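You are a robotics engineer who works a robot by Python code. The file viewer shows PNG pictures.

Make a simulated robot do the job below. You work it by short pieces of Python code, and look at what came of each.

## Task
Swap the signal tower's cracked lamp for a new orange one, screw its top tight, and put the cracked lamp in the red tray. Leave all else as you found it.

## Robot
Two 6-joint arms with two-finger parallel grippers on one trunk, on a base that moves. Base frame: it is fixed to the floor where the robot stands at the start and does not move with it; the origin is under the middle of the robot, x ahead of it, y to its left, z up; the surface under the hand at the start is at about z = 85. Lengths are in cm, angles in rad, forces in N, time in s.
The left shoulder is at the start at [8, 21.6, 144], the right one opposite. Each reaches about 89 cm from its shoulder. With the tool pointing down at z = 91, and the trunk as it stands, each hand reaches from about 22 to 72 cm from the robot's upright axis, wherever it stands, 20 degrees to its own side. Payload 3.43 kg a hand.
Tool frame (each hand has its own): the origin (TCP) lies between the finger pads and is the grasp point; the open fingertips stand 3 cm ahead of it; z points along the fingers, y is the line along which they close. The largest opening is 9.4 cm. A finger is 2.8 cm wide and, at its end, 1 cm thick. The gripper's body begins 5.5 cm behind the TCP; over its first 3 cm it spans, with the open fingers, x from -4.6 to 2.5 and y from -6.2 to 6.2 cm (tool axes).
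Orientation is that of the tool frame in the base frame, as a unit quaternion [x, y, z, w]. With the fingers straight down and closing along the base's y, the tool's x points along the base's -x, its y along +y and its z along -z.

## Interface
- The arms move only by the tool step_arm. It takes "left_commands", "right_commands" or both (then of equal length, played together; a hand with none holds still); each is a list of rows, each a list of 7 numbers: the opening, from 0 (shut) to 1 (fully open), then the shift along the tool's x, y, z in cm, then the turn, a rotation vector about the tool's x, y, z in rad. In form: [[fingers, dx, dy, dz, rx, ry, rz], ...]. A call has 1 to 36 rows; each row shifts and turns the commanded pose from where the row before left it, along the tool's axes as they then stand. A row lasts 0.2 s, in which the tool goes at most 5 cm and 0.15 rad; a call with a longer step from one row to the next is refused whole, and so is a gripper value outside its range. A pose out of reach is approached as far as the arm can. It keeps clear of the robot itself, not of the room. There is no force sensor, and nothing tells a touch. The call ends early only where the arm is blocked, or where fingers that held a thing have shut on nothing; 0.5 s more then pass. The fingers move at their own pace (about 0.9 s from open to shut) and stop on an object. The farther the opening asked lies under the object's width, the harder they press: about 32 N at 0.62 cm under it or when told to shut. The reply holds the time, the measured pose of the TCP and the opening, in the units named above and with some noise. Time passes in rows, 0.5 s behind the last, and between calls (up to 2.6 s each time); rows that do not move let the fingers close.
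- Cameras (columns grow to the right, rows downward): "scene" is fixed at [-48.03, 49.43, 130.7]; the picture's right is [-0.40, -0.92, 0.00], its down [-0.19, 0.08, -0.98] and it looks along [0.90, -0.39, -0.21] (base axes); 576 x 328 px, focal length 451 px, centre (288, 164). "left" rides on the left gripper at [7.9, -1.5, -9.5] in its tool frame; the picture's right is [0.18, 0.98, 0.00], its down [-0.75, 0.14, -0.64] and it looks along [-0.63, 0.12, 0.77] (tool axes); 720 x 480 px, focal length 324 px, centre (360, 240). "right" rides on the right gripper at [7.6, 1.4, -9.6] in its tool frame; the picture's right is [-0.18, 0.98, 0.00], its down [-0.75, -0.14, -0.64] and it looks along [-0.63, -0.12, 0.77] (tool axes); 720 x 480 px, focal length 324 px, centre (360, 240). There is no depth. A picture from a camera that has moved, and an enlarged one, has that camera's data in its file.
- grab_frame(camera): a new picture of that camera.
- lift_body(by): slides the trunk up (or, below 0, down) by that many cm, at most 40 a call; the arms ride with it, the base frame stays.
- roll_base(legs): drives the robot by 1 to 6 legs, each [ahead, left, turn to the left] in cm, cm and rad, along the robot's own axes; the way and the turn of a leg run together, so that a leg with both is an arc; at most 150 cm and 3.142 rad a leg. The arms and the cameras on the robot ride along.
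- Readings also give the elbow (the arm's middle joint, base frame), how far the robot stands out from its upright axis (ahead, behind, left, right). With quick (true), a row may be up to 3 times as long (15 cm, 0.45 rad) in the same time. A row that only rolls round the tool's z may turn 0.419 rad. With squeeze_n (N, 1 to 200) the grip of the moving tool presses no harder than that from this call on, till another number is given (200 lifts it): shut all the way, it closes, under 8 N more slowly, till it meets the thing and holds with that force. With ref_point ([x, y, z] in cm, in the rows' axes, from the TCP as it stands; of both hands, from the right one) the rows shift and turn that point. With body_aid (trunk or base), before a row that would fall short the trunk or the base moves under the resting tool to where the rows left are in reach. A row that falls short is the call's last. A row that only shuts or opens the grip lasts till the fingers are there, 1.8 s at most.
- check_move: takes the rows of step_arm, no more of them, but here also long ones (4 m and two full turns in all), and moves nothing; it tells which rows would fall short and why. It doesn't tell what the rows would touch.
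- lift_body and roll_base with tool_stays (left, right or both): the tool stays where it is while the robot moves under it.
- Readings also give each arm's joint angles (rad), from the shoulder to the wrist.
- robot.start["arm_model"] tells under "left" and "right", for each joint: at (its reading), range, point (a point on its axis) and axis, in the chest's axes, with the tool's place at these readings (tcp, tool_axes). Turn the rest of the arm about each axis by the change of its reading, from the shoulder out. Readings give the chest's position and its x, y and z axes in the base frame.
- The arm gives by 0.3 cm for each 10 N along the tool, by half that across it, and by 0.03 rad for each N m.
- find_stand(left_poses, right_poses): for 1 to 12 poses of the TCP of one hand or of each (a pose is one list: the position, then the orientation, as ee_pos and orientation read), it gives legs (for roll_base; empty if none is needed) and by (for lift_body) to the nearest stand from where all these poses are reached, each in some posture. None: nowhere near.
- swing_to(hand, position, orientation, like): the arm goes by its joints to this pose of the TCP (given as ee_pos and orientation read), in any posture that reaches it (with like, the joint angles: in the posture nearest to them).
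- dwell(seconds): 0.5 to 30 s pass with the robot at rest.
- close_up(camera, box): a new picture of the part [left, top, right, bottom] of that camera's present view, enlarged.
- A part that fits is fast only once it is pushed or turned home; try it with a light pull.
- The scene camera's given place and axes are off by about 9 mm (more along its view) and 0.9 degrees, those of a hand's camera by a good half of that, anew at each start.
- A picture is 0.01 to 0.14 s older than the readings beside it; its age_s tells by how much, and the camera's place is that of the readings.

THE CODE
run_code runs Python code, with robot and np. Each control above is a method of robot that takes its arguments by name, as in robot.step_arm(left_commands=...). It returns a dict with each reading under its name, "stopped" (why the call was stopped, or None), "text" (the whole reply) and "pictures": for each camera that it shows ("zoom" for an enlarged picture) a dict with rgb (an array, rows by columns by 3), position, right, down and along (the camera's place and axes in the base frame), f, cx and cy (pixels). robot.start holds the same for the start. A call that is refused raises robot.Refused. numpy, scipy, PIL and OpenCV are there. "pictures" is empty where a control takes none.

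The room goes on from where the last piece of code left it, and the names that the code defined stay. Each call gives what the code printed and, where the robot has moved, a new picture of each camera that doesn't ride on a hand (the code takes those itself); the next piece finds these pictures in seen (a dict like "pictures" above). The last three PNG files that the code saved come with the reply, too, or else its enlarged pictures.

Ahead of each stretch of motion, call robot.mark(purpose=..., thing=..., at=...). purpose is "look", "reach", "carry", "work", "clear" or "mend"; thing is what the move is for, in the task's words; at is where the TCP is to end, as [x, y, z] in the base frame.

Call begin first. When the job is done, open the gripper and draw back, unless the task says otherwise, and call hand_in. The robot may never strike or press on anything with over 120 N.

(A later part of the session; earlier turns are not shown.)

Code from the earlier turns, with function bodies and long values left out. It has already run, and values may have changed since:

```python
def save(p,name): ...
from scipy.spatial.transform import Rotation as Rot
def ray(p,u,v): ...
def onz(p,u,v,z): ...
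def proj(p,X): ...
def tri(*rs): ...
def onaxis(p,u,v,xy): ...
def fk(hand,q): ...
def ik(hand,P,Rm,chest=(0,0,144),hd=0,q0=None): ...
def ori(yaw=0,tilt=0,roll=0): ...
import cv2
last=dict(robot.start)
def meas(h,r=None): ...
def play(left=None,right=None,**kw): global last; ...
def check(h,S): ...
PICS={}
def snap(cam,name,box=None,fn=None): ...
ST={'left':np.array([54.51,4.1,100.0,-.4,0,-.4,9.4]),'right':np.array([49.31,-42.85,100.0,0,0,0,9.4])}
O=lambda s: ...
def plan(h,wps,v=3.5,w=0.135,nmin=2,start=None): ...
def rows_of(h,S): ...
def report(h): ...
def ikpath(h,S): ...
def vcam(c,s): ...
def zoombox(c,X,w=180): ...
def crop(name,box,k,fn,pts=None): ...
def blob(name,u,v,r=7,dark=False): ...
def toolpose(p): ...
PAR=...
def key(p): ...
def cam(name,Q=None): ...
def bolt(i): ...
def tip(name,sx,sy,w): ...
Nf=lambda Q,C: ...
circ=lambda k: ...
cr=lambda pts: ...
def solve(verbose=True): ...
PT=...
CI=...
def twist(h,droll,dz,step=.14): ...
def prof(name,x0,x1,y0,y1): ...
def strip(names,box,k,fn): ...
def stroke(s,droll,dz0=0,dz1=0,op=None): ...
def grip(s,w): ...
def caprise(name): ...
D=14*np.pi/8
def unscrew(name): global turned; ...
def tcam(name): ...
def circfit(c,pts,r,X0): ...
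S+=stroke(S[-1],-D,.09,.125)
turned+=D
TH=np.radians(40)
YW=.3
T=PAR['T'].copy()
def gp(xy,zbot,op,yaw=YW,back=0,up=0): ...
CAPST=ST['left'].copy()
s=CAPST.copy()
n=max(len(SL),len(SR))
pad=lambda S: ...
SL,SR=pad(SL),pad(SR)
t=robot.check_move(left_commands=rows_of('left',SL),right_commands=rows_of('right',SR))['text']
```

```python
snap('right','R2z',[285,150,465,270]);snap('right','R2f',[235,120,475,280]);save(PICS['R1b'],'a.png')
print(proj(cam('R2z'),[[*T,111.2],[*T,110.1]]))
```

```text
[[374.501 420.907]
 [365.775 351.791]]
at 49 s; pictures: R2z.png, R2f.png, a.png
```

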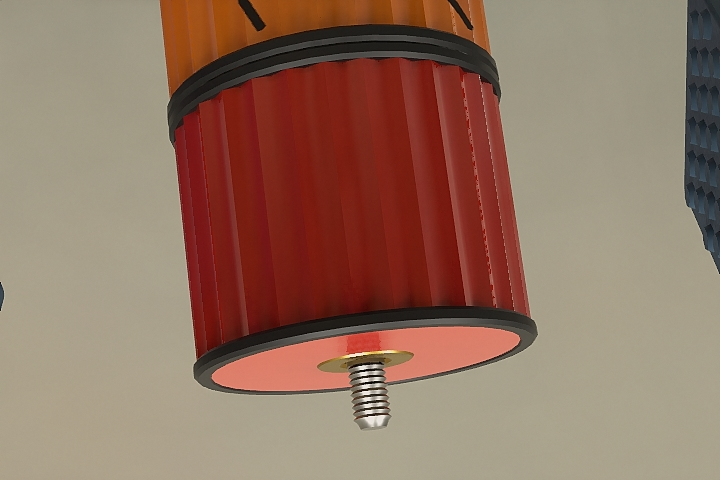

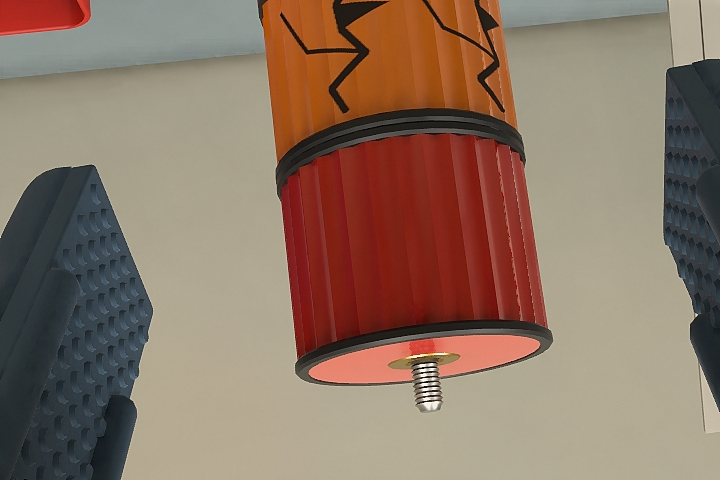

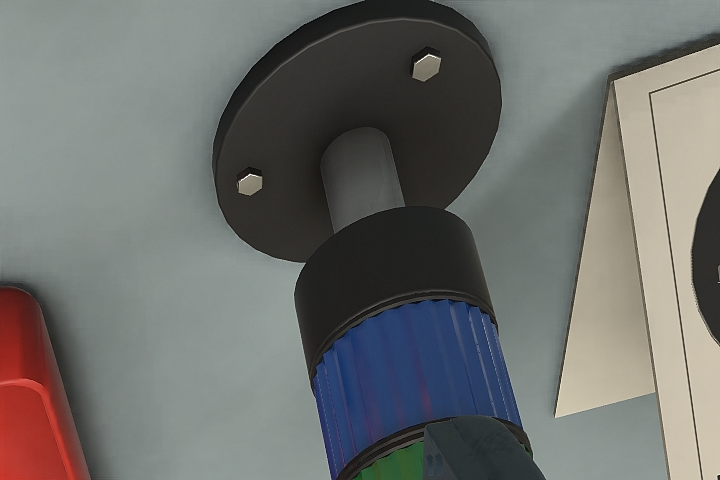

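```python
PAR['rod']=np.array([111.2]);PAR['red']=np.array([*T,110.1]);PAR['H']=np.array([4.2])
rodf=lambda Q,C:np.r_[Q['T'],Q['rod']]
PT+=[('R1b',bolt(0),(426.5,67),1.5),('R1b',bolt(1),(250,184),1.5),('R2z',rodf,(374,428.5),2),('S12z',rodf,(293,159.5),1),
('R2f',tip('R2f',1,-1,8.08),(94,165),4),('R2f',tip('R2f',-1,-1,8.08),(153,308),4),('R2f',tip('R2f',1,1,8.08),(667,69),4),('R2f',tip('R2f',-1,1,8.08),(664,238),4),
('R2z',lambda Q,C:Q['red'],(365.5,362),2)]
CI+=[('R2z',lambda Q,C:(Q['red'],Q['Nr'][0]),[(195,378),(210,389),(250,394),(300,394),(430,378),(480,365),(520,349),(538,332)],1.5),
('R2z',lambda Q,C:(Q['red']-[0,0,Q['H'][0]],Q['Nr'][0]),[(170,122),(200,84),(260,53),(330,39),(400,37),(460,48),(495,72)],3)]
solve(False)
print(cam('R2z')['tool'][0]-ST['right'][:3], cam('R1b')['tool'][0]-PICS['R1b']['st'][:3])
```

```text
c_left [-0.786  0.524 -0.318 -0.003  0.006  0.   ] +- [0.071 0.037 0.092 0.002 0.002 0.002]
c_right [-0.081 -0.366 -0.165 -0.     0.013 -0.003] +- [0.098 0.069 0.095 0.005 0.004 0.003]
c_scene [-0.42   0.349  0.204 -0.005 -0.003  0.001] +- [0.666 0.802 0.86  0.007 0.007 0.003]
T [ 63.174 -16.612] +- [0.041 0.034]
bolt [ 3.394  2.779 85.993] +- [0.018 0.006 0.104]
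N [ 52.128 -27.83   89.073] +- [0.054 0.047 0.097]
flange [110.735   2.687] +- [0.066 0.016]
top [112.424   1.472] +- [0.067 0.012]
Nr [2.696] +- [0.018]
tip [1.385 3.003 0.084] +- [0.021 0.03  0.032]
rod [111.269] +- [0.07]
red [ 63.344 -16.573 110.175] +- [0.215 0.069 0.087]
H [4.207] +- [0.06]
[('L2z', 1.8), ('R2z', 1.6)]
[ 0.06   0.09  -0.005] [-0.206  0.015 -0.042]
at 49 s; pictures: none, as the robot has not moved
```

```python
T=PAR['T'].copy()
g=gp(T,105.97,7.0)
robot.mark(purpose='reach',thing="red lamp",at=g[:3])
play(right=plan('right',[g],v=2))
snap('right','R3z',[240,120,510,300]);snap('scene','S13z',[296,110,392,165])
c=cam('R3z');print(c['tool'][0]-ST['right'][:3],proj(c,[*T,PAR['rod'][0]]))
Xt=O(g).T@(np.r_[T,PAR['rod']]-g[:3]);print(Xt,proj(tcam('R3z'),Xt))
```

```text
right t 50.1 cmd [ 62.219 -16.908 109.67    0.3     0.698   0.      7.   ] 
   dpos [-0.019  0.068  0.06 ] drot [-0.004  0.004  0.002] w 7.1 q [-0.019, 0.281, 0.0, 1.904, 0.178, -1.511, -0.232] chest z 143.98
[-0.029  0.028  0.079] [351.148 399.816]
[-1.794  0.    -0.582] [354.269 404.362]
at 50 s; pictures: scene, R3z.png, S13z.png
```

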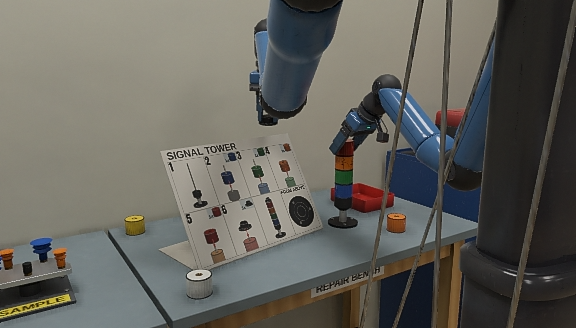

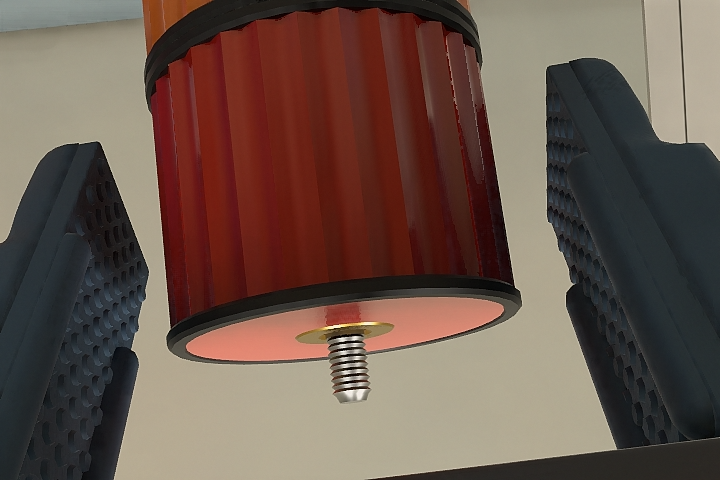

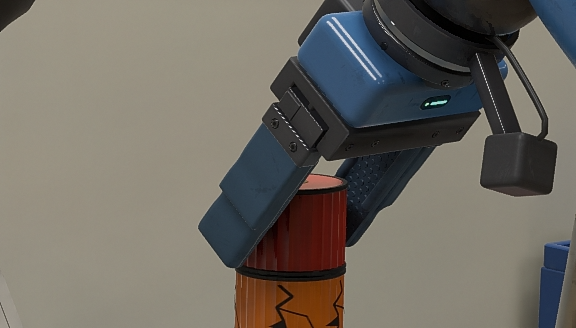

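```python
play(right=grip(ST['right'],0),squeeze_n=16)
BOX=[190,50,565,300]
snap('right','R4z',BOX);snap('right','R4y',[240,120,510,300]);snap('scene','S14z',[296,110,392,165])
print(cam('R4z')['tool'][0]-ST['right'][:3]);REDST=ST['right'].copy()
```

```text
right t 51.9 cmd [ 62.219 -16.908 109.67    0.3     0.698   0.      0.   ] 
   dpos [-0.049  0.098  0.04 ] drot [-0.001  0.002  0.001] w 5.66 q [-0.019, 0.279, 0.0, 1.906, 0.18, -1.51, -0.23] chest z 143.98
[-0.057  0.056  0.065]
at 52 s; pictures: scene, R4z.png, R4y.png, S14z.png
```

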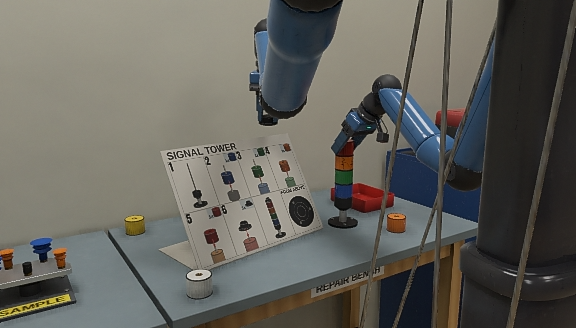

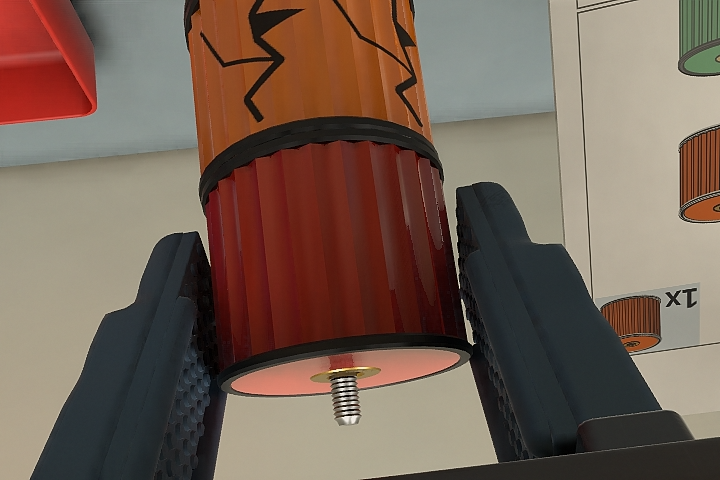

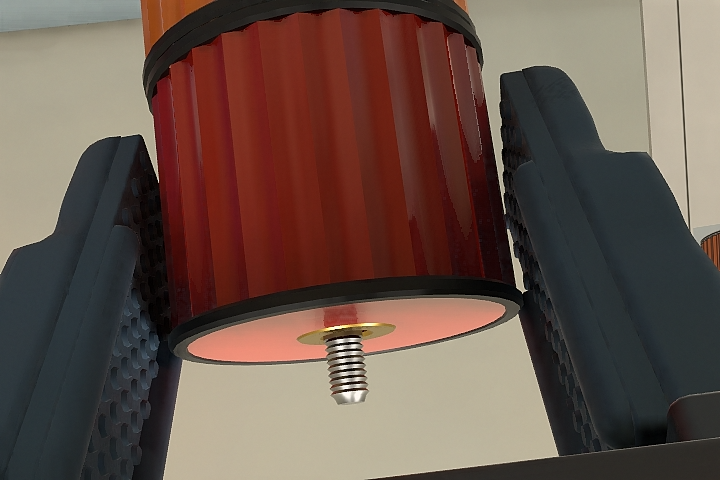

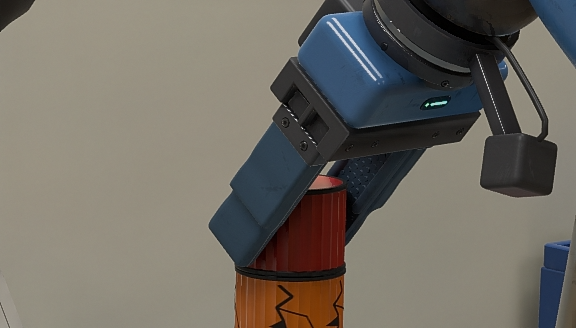

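```python
PARK=np.array([52.3,-15.5])
robot.mark(purpose='carry',thing="red lamp",at=gp(PARK,84.9,0)[:3])
play(right=plan('right',[gp(T,113.5,0)],v=1.2))
snap('right','R5z',BOX);snap('right','R5y',[240,90,510,270]);snap('scene','S15z',[296,110,392,165])
print(cam('R5z')['tool'][0]-ST['right'][:3],proj(cam('R5y'),[*T,PAR['rod'][0]]))
```

```text
right t 53.7 cmd [ 62.219 -16.908 117.2     0.3     0.698   0.      0.   ] 
   dpos [-0.059 -0.112 -0.03 ] drot [-0.004  0.004  0.002] w 5.66 q [-0.016, 0.398, 0.0, 2.002, 0.183, -1.724, -0.195] chest z 143.98
[-0.006 -0.109 -0.037] [305.37   38.324]
at 54 s; pictures: scene, R5z.png, R5y.png, S15z.png
```

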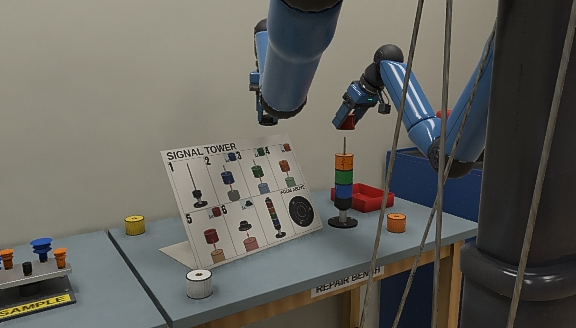

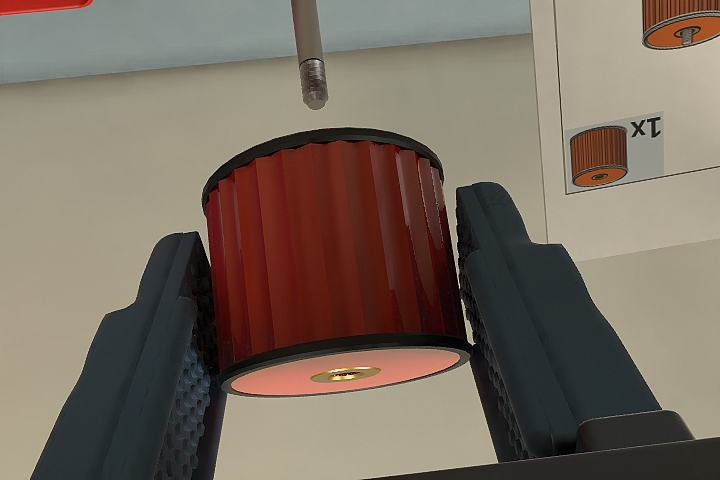

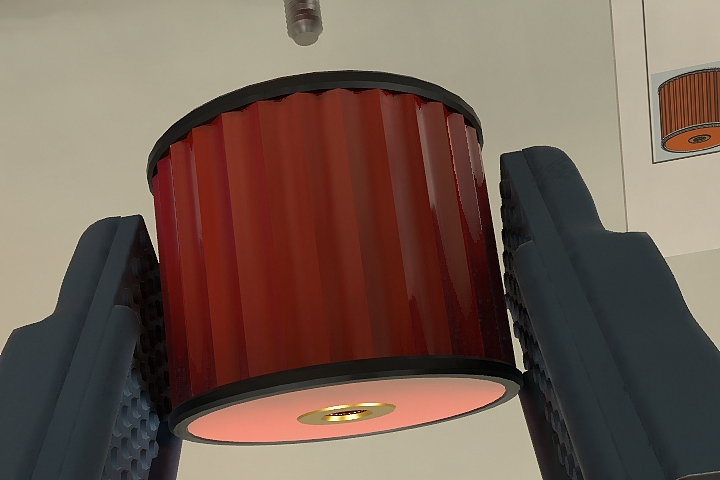

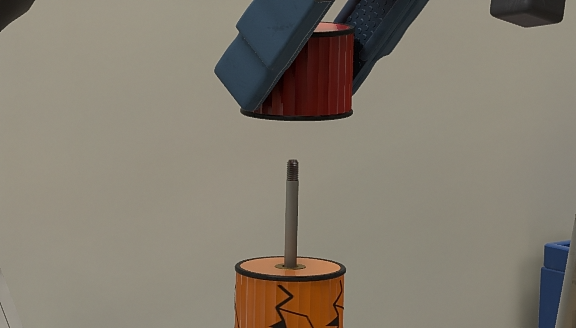

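```python
S=plan('right',[gp([57,-16.1],112.8,0),gp([53,-15.6],104,0),gp(PARK,86.0,0)],v=3.5)
S=np.vstack([S,plan('right',[gp(PARK,84.87,0)],start=S[-1],v=.6)])
t=robot.check_move(right_commands=rows_of('right',S))['text'];print(t);assert 'every row' in t
play(right=S)
snap('right','R6z',BOX);snap('scene','S16z',[320,190,416,245]);print(cam('R6z')['tool'][0]-ST['right'][:3])
```

```text
every row is in reach
right t 56.8 cmd [ 51.345 -15.796  88.57    0.3     0.698   0.      0.   ] 
   dpos [-0.015  0.146 -0.03 ] drot [0.001 0.    0.004] w 5.66 q [-0.065, -0.126, 0.0, 1.712, 0.192, -0.911, -0.304] chest z 143.98
[0.032 0.159 0.071]
at 57 s; pictures: scene, R6z.png, S16z.png
```

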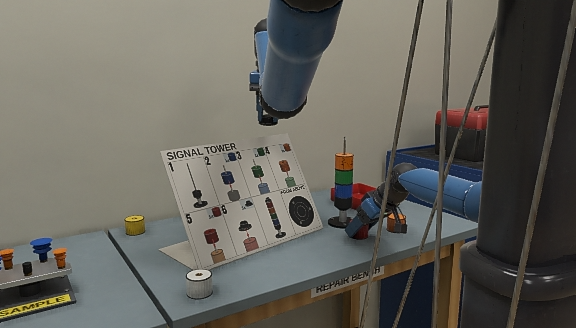

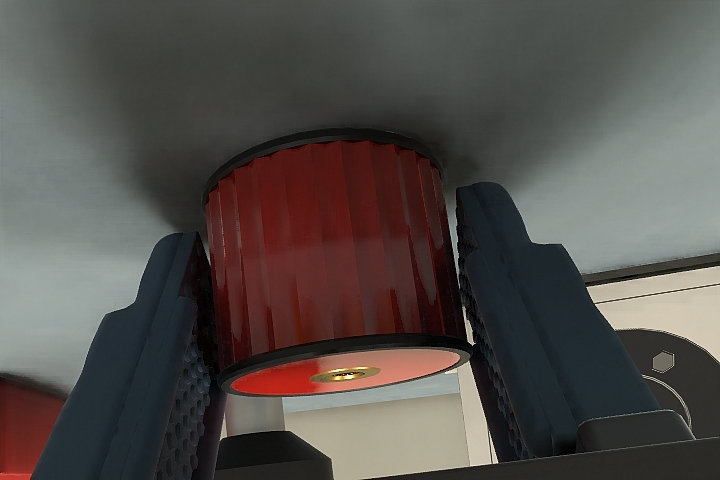

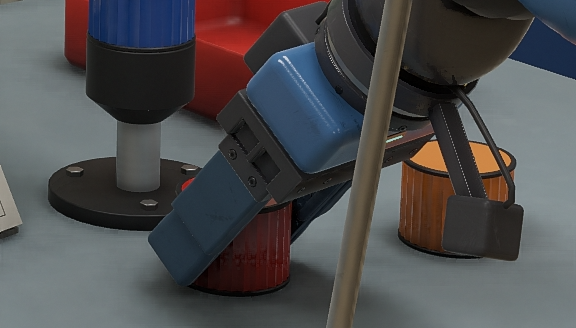

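```python
REDPARK=cam('R6z')['tool'][0].copy()
robot.mark(purpose='clear',thing="red lamp",at=list(ST['right'][:3]))
play(right=grip(ST['right'],7.6));snap('right','R7z',BOX)
g=gp(T,101.77,7.2)
robot.mark(purpose='reach',thing="cracked lamp",at=g[:3])
S=plan('right',[gp(PARK,91,7.6),gp(T,101.5,7.6,back=6.5),gp(T,101.8,7.3,back=2),g],v=3)
play(right=S);snap('right','R8z',BOX);snap('scene','S17z',[296,120,392,175]);print(cam('R8z')['tool'][0]-ST['right'][:3])
```

```text
right t 57.6 cmd [ 51.345 -15.796  88.57    0.3     0.698   0.      7.6  ] 
   dpos [-0.165  0.006 -0.12 ] drot [0.001 0.    0.004] w 7.54 q [-0.063, -0.129, 0.0, 1.71, 0.194, -0.908, -0.305] chest z 143.97
right t 60.1 cmd [ 62.219 -16.908 105.47    0.3     0.698   0.      7.2  ] 
   dpos [ 0.031  0.068 -0.07 ] drot [-0.001  0.002  0.001] w 7.26 q [-0.019, 0.229, 0.0, 1.829, 0.183, -1.386, -0.253] chest z 143.98
[-0.01   0.073 -0.1  ]
at 60 s; pictures: scene, R7z.png, R8z.png, S17z.png
```

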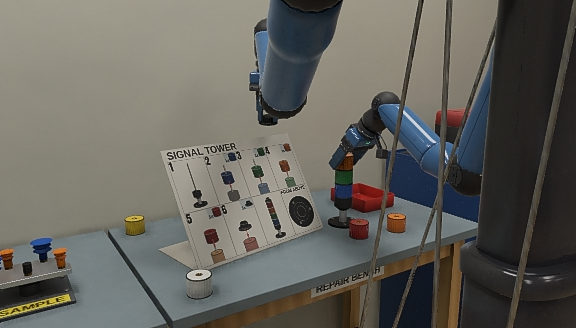

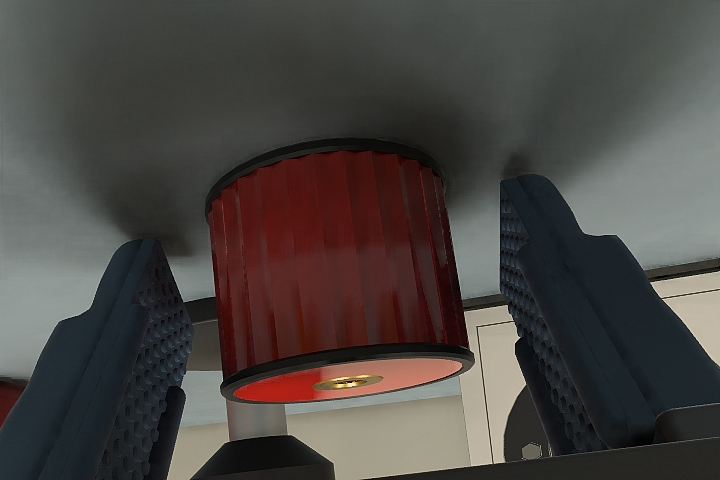

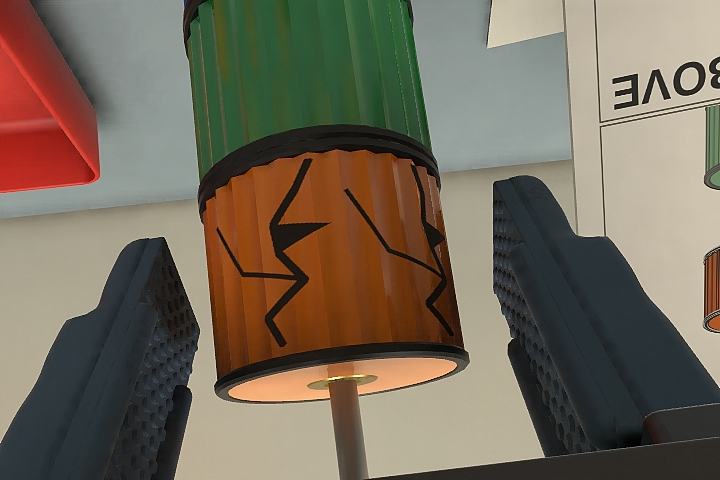

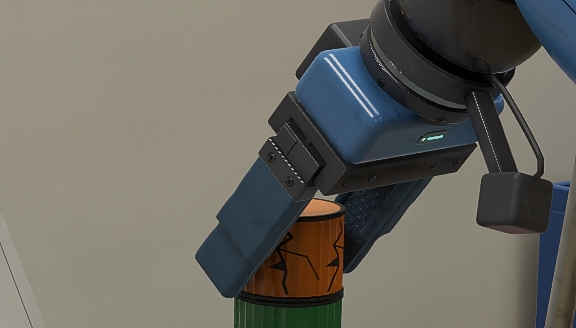

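```python
s=ST['right'].copy();s[1]-=.06;s[2]+=.1;s[6]=6.5
play(right=[s]+grip(s,0),squeeze_n=16);snap('right','R9z',BOX,fn='x.jpg');print(cam('R9z')['tool'][0])
assert 5.2<last['right_width']<5.9
TRAY=np.array([75.0,-32.2])
S1=plan('right',[gp(T,112.9,0)],v=1.5)
S2=plan('right',[gp([66,-21],113,0,yaw=.26),gp([72.5,-30],104,0,yaw=.17),gp(TRAY,92,0,yaw=.14)],start=S1[-1],v=3.5)
t=robot.check_move(right_commands=rows_of('right',np.vstack([S1,S2,[gp(TRAY,85,0,yaw=.14)]])))['text'];print(t);assert 'every row' in t
robot.mark(purpose='carry',thing="cracked lamp",at=gp(TRAY,85.2,0,yaw=.14)[:3])
r=play(right=S1);snap('right','R10z',BOX);snap('scene','S18z',[296,110,392,165],fn='x.jpg');print(cam('R10z')['tool'][0])
assert not r['stopped'] and abs(last['right_ee_pos'][2]-ST['right'][2])<.3
d=np.abs(PICS['R10z']['rgb'][170:400,230:440].astype(float)-PICS['R9z']['rgb'][170:400,230:440]).mean();print('change in hand',d);assert d<20
play(right=S2);snap('right','R11');snap('scene','S19z',[310,150,426,216]);
```

```text
right t 61.5 cmd [ 62.219 -16.968 105.57    0.3     0.698   0.      0.   ] 
   dpos [-0.099  0.018 -0.05 ] drot [-0.004 -0.    -0.   ] w 5.65 q [-0.017, 0.23, 0.0, 1.833, 0.183, -1.391, -0.255] chest z 143.98
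[ 62.202 -16.923 105.534]
every row is in reach
right t 63.7 cmd [ 62.219 -16.908 116.6     0.3     0.698   0.      0.   ] 
   dpos [ 0.171 -0.092 -0.05 ] drot [-0.001  0.005  0.001] w 5.65 q [-0.016, 0.389, 0.0, 1.991, 0.183, -1.703, -0.199] chest z 143.98
[ 62.354 -16.985 116.562]
change in hand 8.981649413388544
right t 66.3 cmd [ 74.01  -32.34   95.7     0.14    0.698   0.      0.   ] 
   dpos [ 0.05 -0.05 -0.16] drot [0.005 0.003 0.003] w 5.65 q [0.236, 0.579, 0.0, 0.969, 0.307, -0.911, -0.485] chest z 143.98
at 66 s; pictures: scene, R10z.png, R11.png, S19z.png
```

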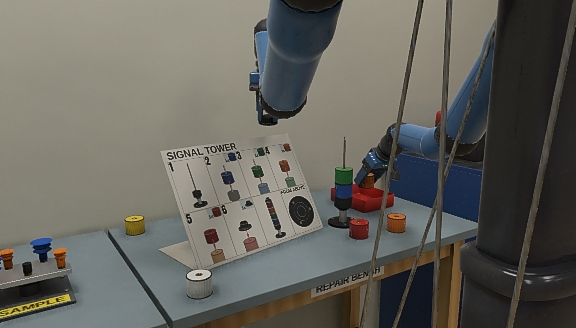

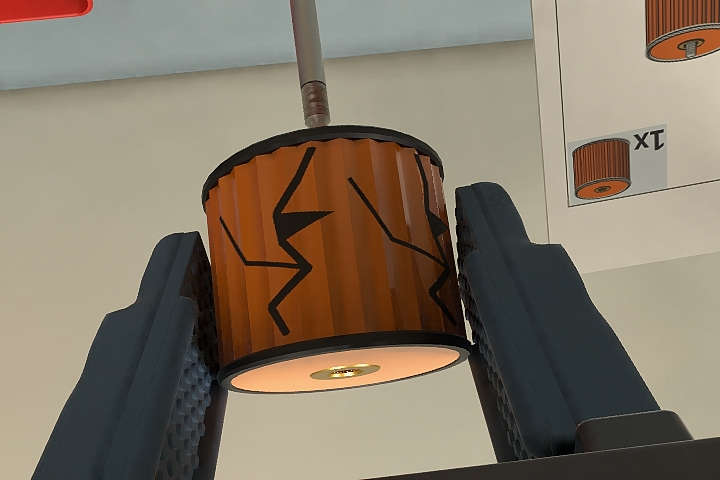

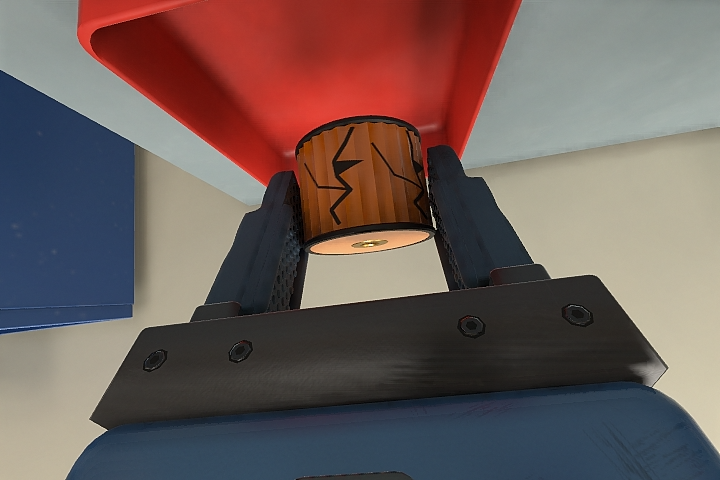

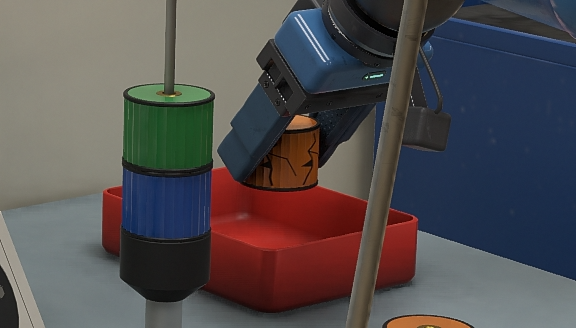

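```python
c=cam('R11');Rz=Rot.from_euler('z',.14).as_matrix()
P=[Rz.T@(onz(c,u,v,89.1)-np.r_[TRAY,0]) for u,v in [(520,2),(465,152),(84,47),(265,185),(100,22),(185,2)]]
print(np.array(P))
assert P[0][1]>6 and P[2][1]<-6 and P[4][0]<-4.5
play(right=plan('right',[gp(TRAY,85.22,0,yaw=.14)],v=1.5))
snap('right','R12z',BOX);snap('scene','S20z',[310,160,426,226]);print(cam('R12z')['tool'][0])
```

```text
[[-3.017  6.137 89.1  ]
 [ 8.745  6.539 89.1  ]
 [-4.866 -8.135 89.1  ]
 [ 8.69  -7.848 89.1  ]
 [-5.531 -6.892 89.1  ]
 [-5.536 -4.147 89.1  ]]
right t 67.9 cmd [ 74.01  -32.34   88.92    0.14    0.698   0.      0.   ] 
   dpos [ 0.16 -0.15  0.02] drot [-0.    -0.004  0.002] w 5.65 q [0.236, 0.672, 0.0, 0.585, 0.414, -0.634, -0.635] chest z 143.92
[ 74.13  -32.499  88.993]
at 68 s; pictures: scene, R12z.png, S20z.png
```

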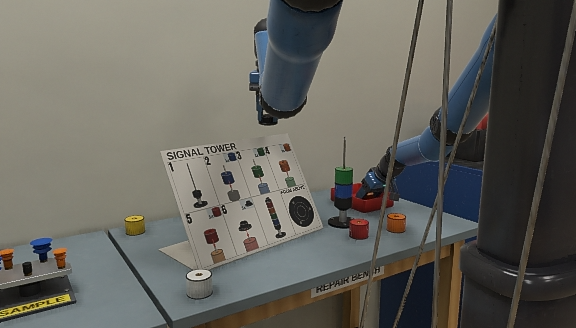

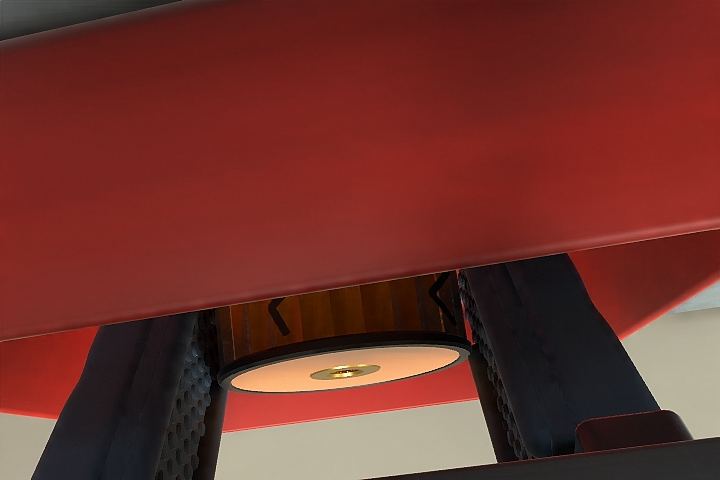

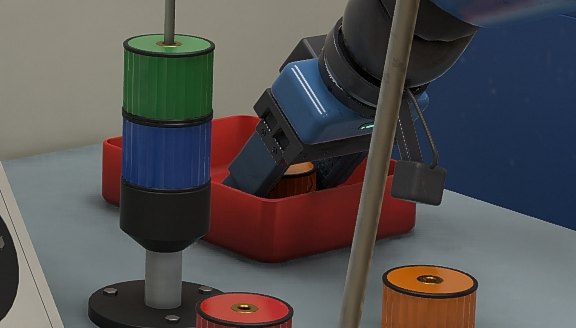

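```python
robot.mark(purpose='clear',thing="cracked lamp",at=gp(TRAY,91,0,yaw=.14)[:3])
play(right=grip(ST['right'],7.3));snap('right','R13z',BOX)
N=PAR['N'][:2].copy();g=gp(N,85.03,7.6)
S=plan('right',[gp(TRAY,90,7.3,yaw=.14,back=.3),gp([69,-31.5],93.5,7.6,yaw=.17),gp([55.5,-28.4],92.5,7.6,yaw=.27),gp(N,89.3,7.6),g],v=3)
t=robot.check_move(right_commands=rows_of('right',S))['text'];print(t);assert 'every row' in t
robot.mark(purpose='reach',thing="new orange lamp",at=g[:3])
play(right=S);snap('right','R14z',BOX);snap('scene','S21z',[310,175,426,241]);print(cam('R14z')['tool'][0]-ST['right'][:3])
```

```text
right t 69.0 cmd [ 74.01  -32.34   88.92    0.14    0.698   0.      7.3  ] 
   dpos [ 0.01 -0.1  -0.33] drot [-0.    -0.004  0.002] w 7.32 q [0.236, 0.67, 0.0, 0.579, 0.417, -0.625, -0.639] chest z 143.99
every row is in reach
right t 72.0 cmd [ 51.173 -28.125  88.73    0.3     0.698   0.      7.6  ] 
   dpos [-0.033  0.045 -0.13 ] drot [ 0.001 -0.003 -0.003] w 7.59 q [0.328, -0.091, 0.0, 1.676, 0.456, -1.033, -0.749] chest z 144.0
[ 0.009  0.024 -0.095]
at 72 s; pictures: scene, R13z.png, R14z.png, S21z.png
```

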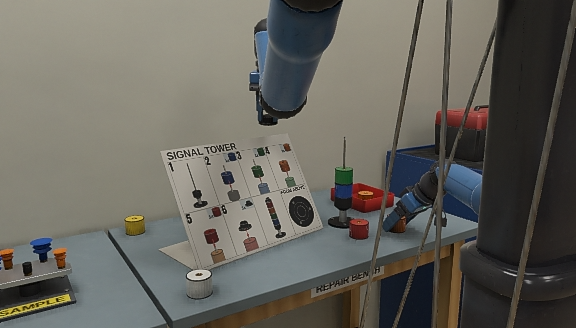

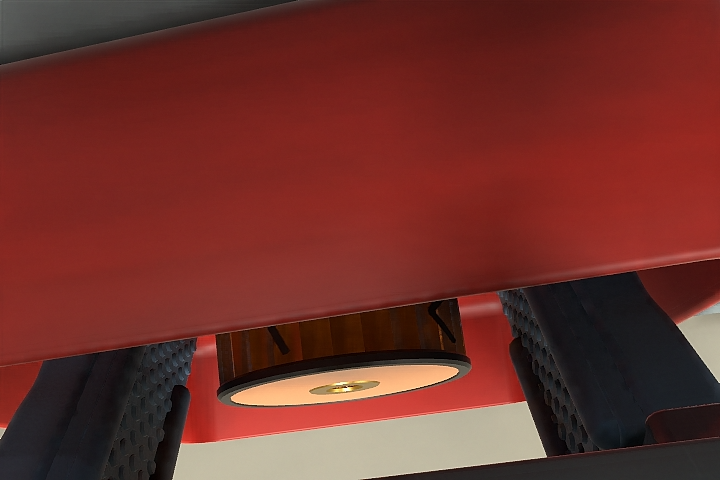

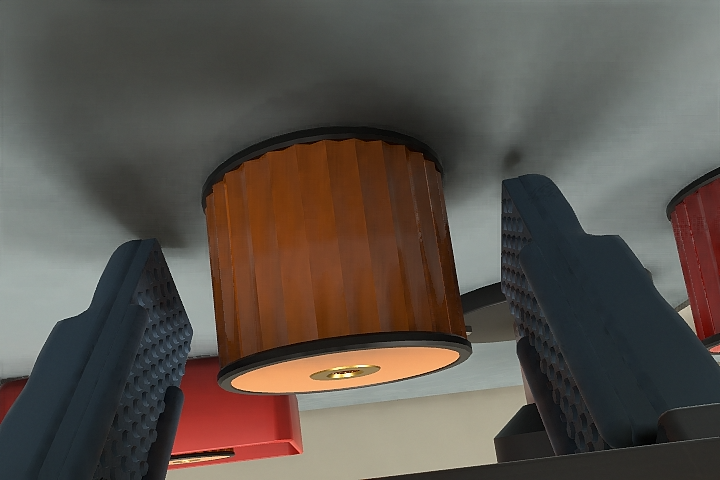

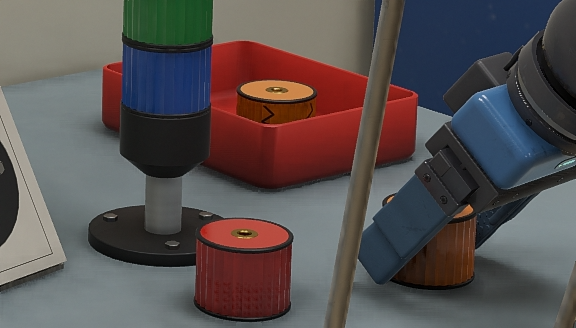

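```python
play(right=grip(ST['right'],0),squeeze_n=16)
assert 5.2<last['right_width']<5.9
robot.mark(purpose='carry',thing="new orange lamp",at=gp(T,101.8,0)[:3])
S=plan('right',[gp(N+[.2,.2],89,0),gp([55.5,-24],108,0),gp([60,-19.5],113.8,0),gp(T,113.2,0)],v=3.2)
t=robot.check_move(right_commands=rows_of('right',S))['text'];print(t);assert 'every row' in t
play(right=S);snap('right','R15z',BOX);snap('scene','S22z',[296,110,392,165]);print(cam('R15z')['tool'][0],cam('R15z')['tool'][0]-ST['right'][:3])
```

```text
right t 73.6 cmd [ 51.173 -28.125  88.73    0.3     0.698   0.      0.   ] 
   dpos [-0.043  0.015 -0.08 ] drot [ 0.001 -0.002 -0.003] w 5.6 q [0.33, -0.091, 0.0, 1.677, 0.456, -1.035, -0.749] chest z 144.0
every row is in reach
right t 76.7 cmd [ 62.219 -16.908 116.9     0.3     0.698   0.      0.   ] 
   dpos [ 0.021 -0.052 -0.2  ] drot [ 0.001  0.    -0.003] w 5.6 q [-0.019, 0.387, 0.0, 2.0, 0.18, -1.703, -0.19] chest z 144.0
[ 62.226 -16.927 116.725] [ 0.007 -0.019 -0.175]
at 77 s; pictures: scene, R15z.png, S22z.png
```

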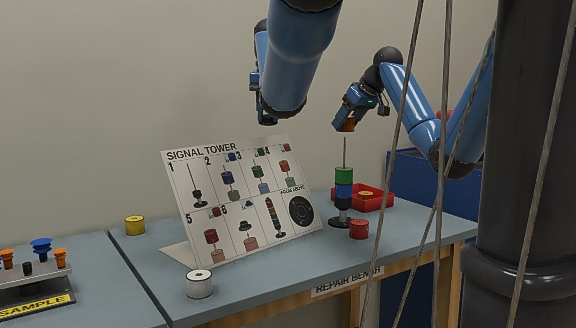

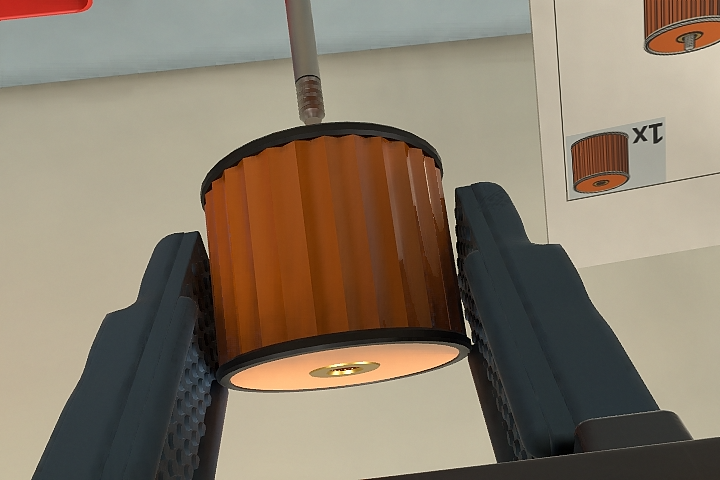

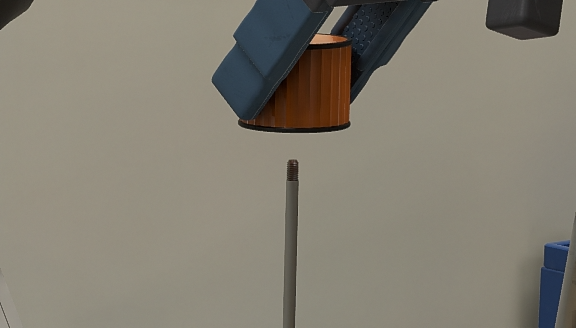

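```python
play(right=plan('right',[gp(T,110.9,0)],v=.6));snap('right','R16z',BOX);snap('scene','S23z',[296,110,392,165]);print(cam('R16z')['tool'][0]-ST['right'][:3])
```

```text
right t 78.0 cmd [ 62.219 -16.908 114.6     0.3     0.698   0.      0.   ] 
   dpos [ 0.051  0.118 -0.15 ] drot [ 0.001 -0.002 -0.003] w 5.6 q [-0.019, 0.351, 0.0, 1.97, 0.178, -1.639, -0.202] chest z 144.02
[ 0.092  0.043 -0.13 ]
at 78 s; pictures: scene, R16z.png, S23z.png
```

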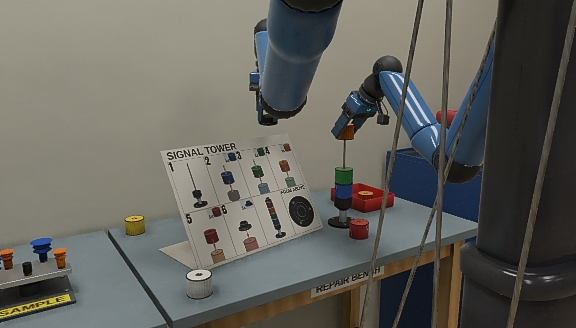

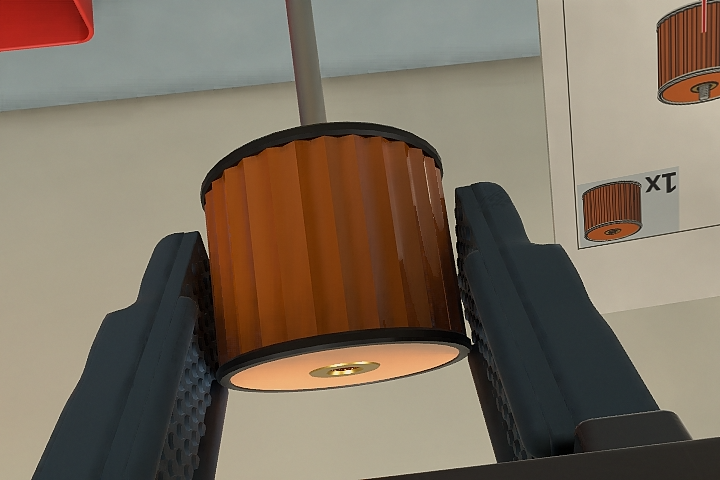

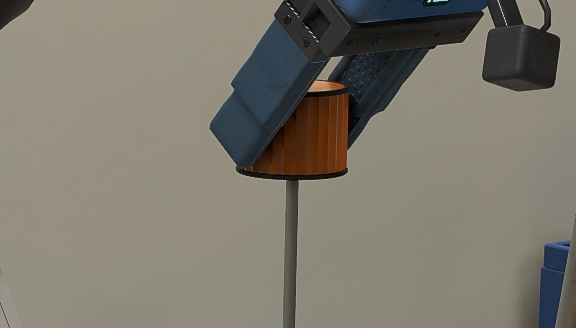

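```python
play(right=plan('right',[gp(T+[-.03,-.04],101.85,0)],v=1.2));snap('right','R17z',BOX);snap('scene','S24z',[296,120,392,175]);print(cam('R17z')['tool'][0],cam('R17z')['tool'][0]-ST['right'][:3])
```

```text
right t 80.2 cmd [ 62.189 -16.948 105.55    0.3     0.698   0.      0.   ] 
   dpos [0.101 0.088 0.11 ] drot [ 0.    -0.008 -0.003] w 5.6 q [-0.019, 0.227, 0.0, 1.834, 0.182, -1.379, -0.25] chest z 144.0
[ 62.328 -16.907 105.652] [0.139 0.041 0.102]
at 80 s; pictures: scene, R17z.png, S24z.png
```

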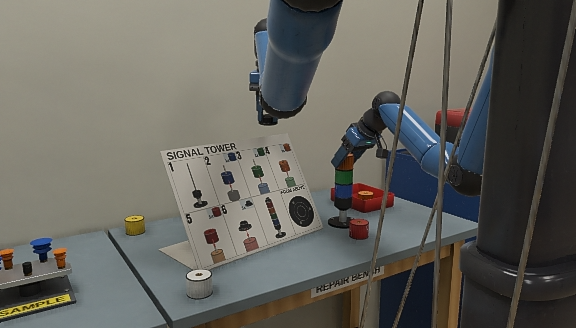

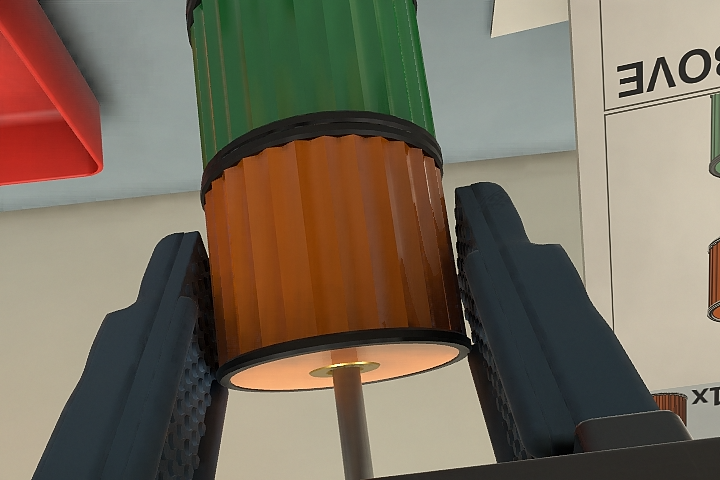

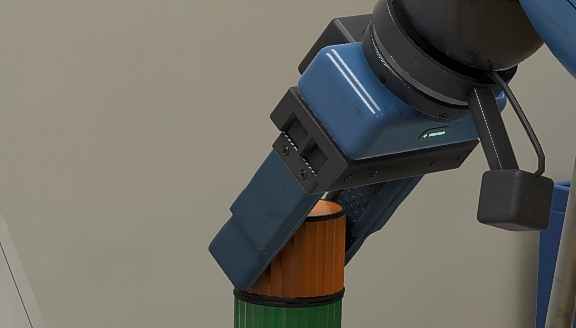

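```python
robot.mark(purpose='clear',thing="new orange lamp",at=gp(T,101.8,7,back=6)[:3])
play(right=grip(ST['right'],7.5))
P2=PARK+[0,.07];g=gp(P2,85.02,7.5)
S=plan('right',[gp(T,101.85,7.5,back=2),gp(T,101.4,7.5,back=6.5),gp(P2,91,7.5),g],v=3)
t=robot.check_move(right_commands=rows_of('right',S))['text'];print(t);assert 'every row' in t
robot.mark(purpose='reach',thing="red lamp",at=g[:3])
play(right=S);snap('right','R18z',BOX);snap('scene','S25z',[296,126,392,181]);print(cam('R18z')['tool'][0])
```

```text
right t 81.2 cmd [ 62.189 -16.948 105.55    0.3     0.698   0.      7.5  ] 
   dpos [-0.019 -0.112 -0.15 ] drot [ 0.005  0.002 -0.003] w 7.49 q [-0.017, 0.229, 0.0, 1.829, 0.185, -1.384, -0.248] chest z 143.98
every row is in reach
right t 83.5 cmd [ 51.345 -15.726  88.72    0.3     0.698   0.      7.5  ] 
   dpos [ 0.195 -0.084 -0.04 ] drot [ 0.005  0.002 -0.003] w 7.49 q [-0.061, -0.126, 0.0, 1.714, 0.195, -0.913, -0.298] chest z 143.99
[ 51.548 -15.773  88.705]
at 84 s; pictures: scene, R18z.png, S25z.png
```

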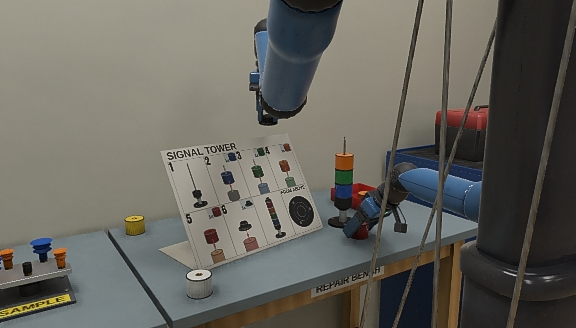

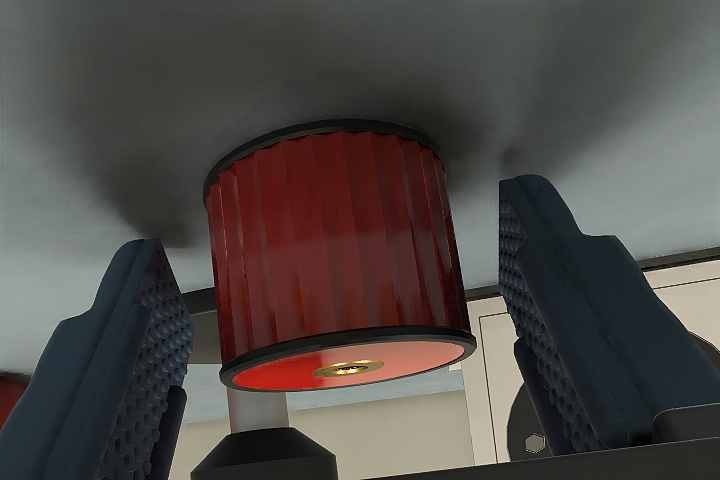

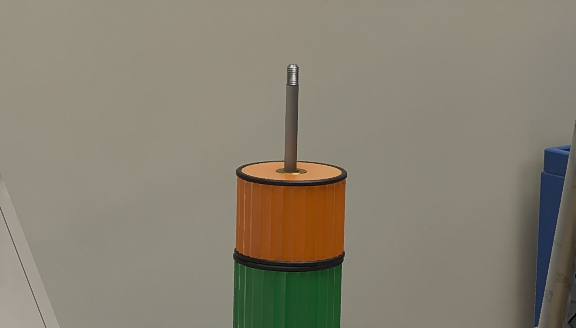

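```python
s=ST['right'].copy();s[:3]+=[-.15,.08,-.04];s[6]=6.8
play(right=[s]+grip(s,0),squeeze_n=16)
assert 5.2<last['right_width']<5.9
robot.mark(purpose='carry',thing="red lamp",at=gp(T,106,0)[:3])
S=plan('right',[gp(P2,89,0),gp([54.8,-15.9],108,0),gp([59,-16.4],113.8,0),gp(T,113.3,0)],v=3.2)
t=robot.check_move(right_commands=rows_of('right',S))['text'];print(t);assert 'every row' in t
play(right=S);snap('right','R19z',BOX);snap('scene','S26z',[296,110,392,165]);print(cam('R19z')['tool'][0],cam('R19z')['tool'][0]-ST['right'][:3])
def topface(name):
    a=PICS[name]['rgb'].astype(float)[:,:,0];m=(a>120).astype('uint8')
    n,l=cv2.connectedComponents(m);mm=(l==l[378,280]).astype('uint8')
    c=max(cv2.findContours(mm,cv2.RETR_EXTERNAL,cv2.CHAIN_APPROX_NONE)[0],key=len);return np.round(np.hstack(cv2.fitEllipse(c)),1)
for n in ('R5z','R10z','R15z','R19z'): print(n,topface(n))
```

```text
right t 85.0 cmd [ 51.195 -15.646  88.68    0.3     0.698   0.      0.   ] 
   dpos [0.245 0.106 0.06 ] drot [ 0.002  0.003 -0.002] w 5.67 q [-0.066, -0.129, 0.0, 1.714, 0.19, -0.909, -0.291] chest z 143.99
every row is in reach
right t 87.9 cmd [ 62.219 -16.908 117.      0.3     0.698   0.      0.   ] 
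   dpos [ 0.041  0.078 -0.11 ] drot [ 0.001 -0.002 -0.003] w 5.67 q [-0.021, 0.391, 0.0, 2.0, 0.178, -1.709, -0.188] chest z 144.06
[ 62.296 -16.795 116.967] [ 0.077  0.112 -0.033]
R5z [344.8 371.5  36.3 228.   82.9]
R10z [344.6 368.8  35.1 227.9  83. ]
R15z [357.4 420.7 133.6 299.9  84.7]
R19z [345.1 371.8  34.9 227.8  82.7]
at 88 s; pictures: scene, R19z.png, S26z.png
```

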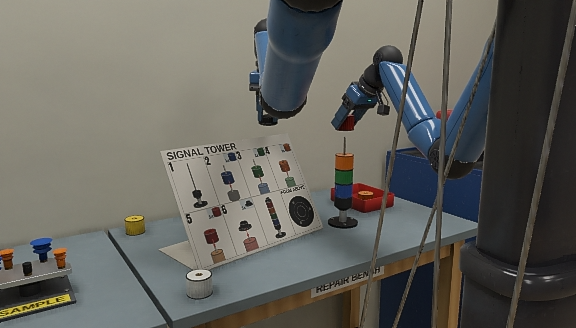

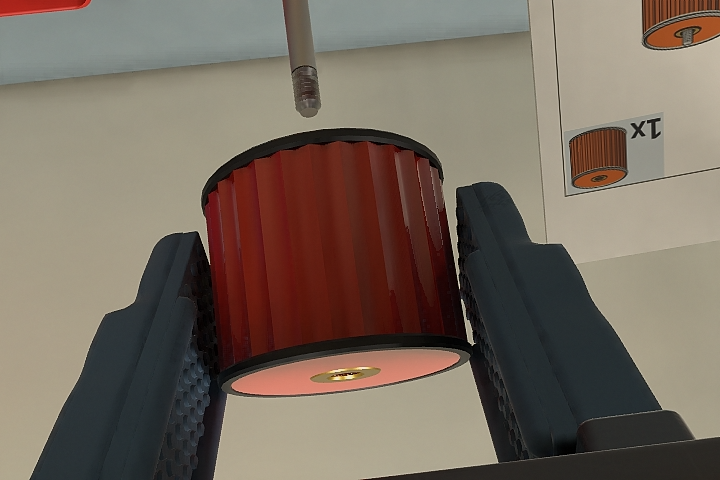

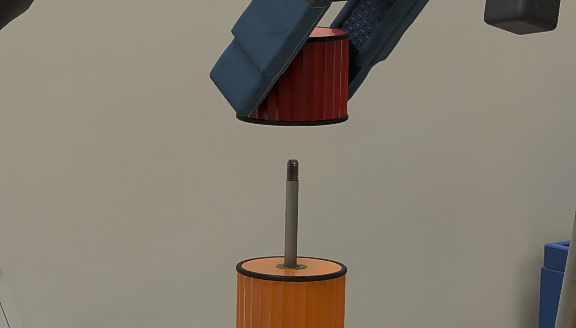

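```python
TR=T+[-.04,-.17]
play(right=plan('right',[gp(TR,111.85,0)],v=.7));snap('right','R20z',BOX);snap('scene','S27z',[296,110,392,165]);print(cam('R20z')['tool'][0],cam('R20z')['tool'][0]-ST['right'][:3])
```

```text
right t 89.1 cmd [ 62.179 -17.078 115.55    0.3     0.698   0.      0.   ] 
   dpos [ 0.041 -0.002 -0.08 ] drot [ 0.001 -0.002 -0.003] w 5.67 q [-0.014, 0.365, 0.0, 1.988, 0.182, -1.67, -0.201] chest z 144.06
[ 62.241 -17.108 115.487] [ 0.062 -0.03  -0.063]
at 89 s; pictures: scene, R20z.png, S27z.png
```

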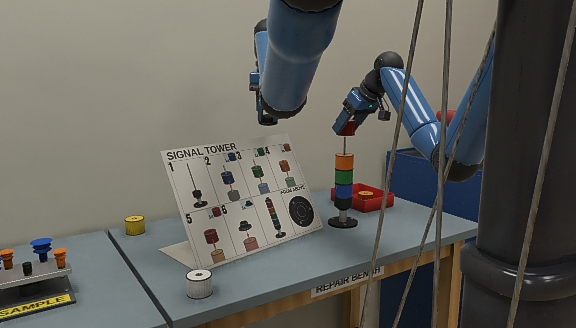

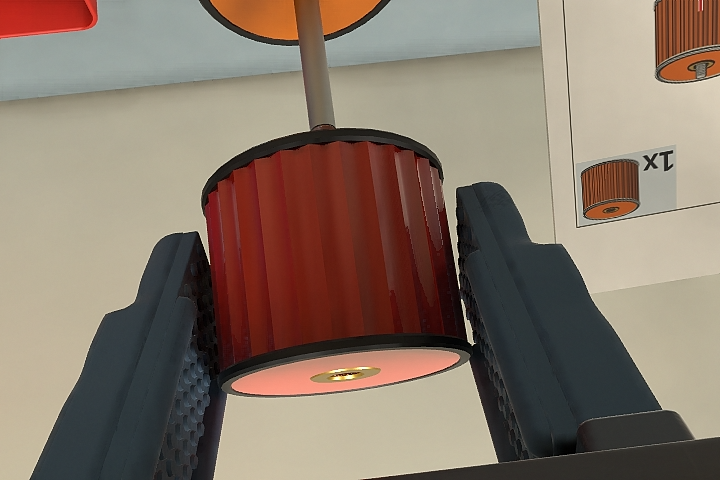

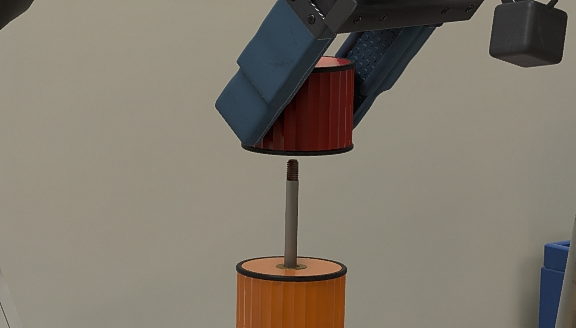

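```python
TR=T+[-.04,-.095]
play(right=[gp(TR,111.6,0)]);snap('right','R21z',BOX);snap('scene','S28z',[296,110,392,165]);print(cam('R21z')['tool'][0],cam('R21z')['tool'][0]-ST['right'][:3])
```

```text
right t 89.6 cmd [ 62.179 -17.003 115.3     0.3     0.698   0.      0.   ] 
   dpos [-0.049 -0.007 -0.01 ] drot [ 0.001 -0.002 -0.003] w 5.67 q [-0.019, 0.36, 0.0, 1.986, 0.178, -1.663, -0.199] chest z 144.06
[ 62.205 -16.971 115.29 ] [ 0.026  0.031 -0.01 ]
at 90 s; pictures: scene, R21z.png, S28z.png
```

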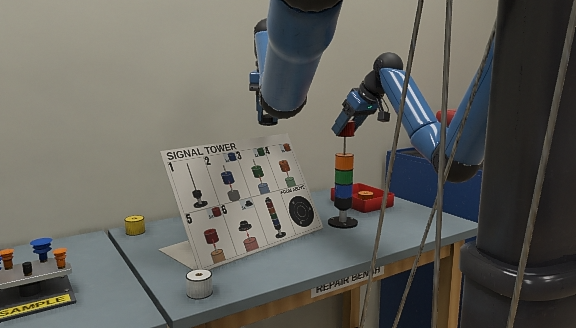

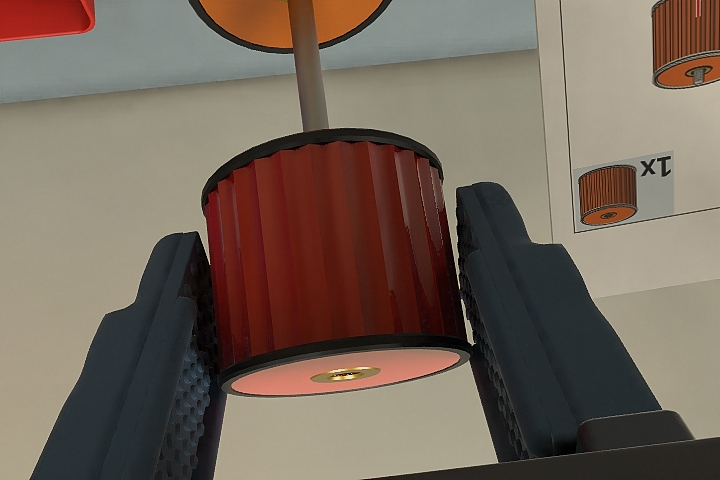

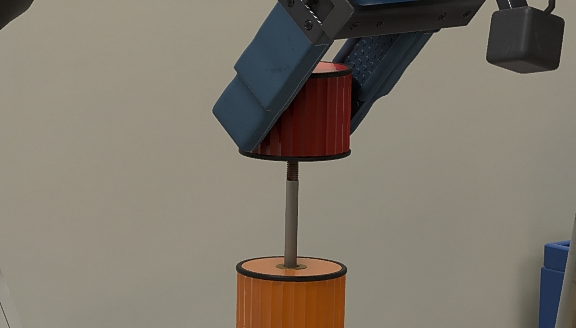

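```python
TR=T+[0,-.075]
r=play(right=[gp(TR,111.45,0),gp(TR,111.15,0),gp(TR,110.75,0)]);snap('right','R22z',BOX);e=cam('R22z')['tool'][0]-ST['right'][:3];f=topface('R22z');print(e,f)
assert e[2]<.1 and abs(f[1]-371.8)<2 and not r['stopped']
play(right=plan('right',[gp(TR,106.0,0)],v=1.2));snap('right','R23z',BOX);snap('scene','S29z',[296,110,392,165]);print(cam('R23z')['tool'][0],topface('R23z'))
```

```text
right t 90.5 cmd [ 62.219 -16.983 114.45    0.3     0.698   0.      0.   ] 
   dpos [ 0.101  0.103 -0.02 ] drot [ 0.001 -0.002 -0.003] w 5.67 q [-0.019, 0.347, 0.0, 1.974, 0.178, -1.637, -0.202] chest z 144.06
[0.064 0.045 0.017] [358.5 423.2 127.  302.8  84.5]
Traceback (most recent call last):
  File "code41", line 3, in <module>
    assert e[2]<.1 and abs(f[1]-371.8)<2 and not r['stopped']
           ^^^^^^^^^^^^^^^^^^^^^^^^^^^^^^^^^^^^^^^^^^^^^^^^^^
AssertionError
at 91 s; pictures: scene, R22z.png
```

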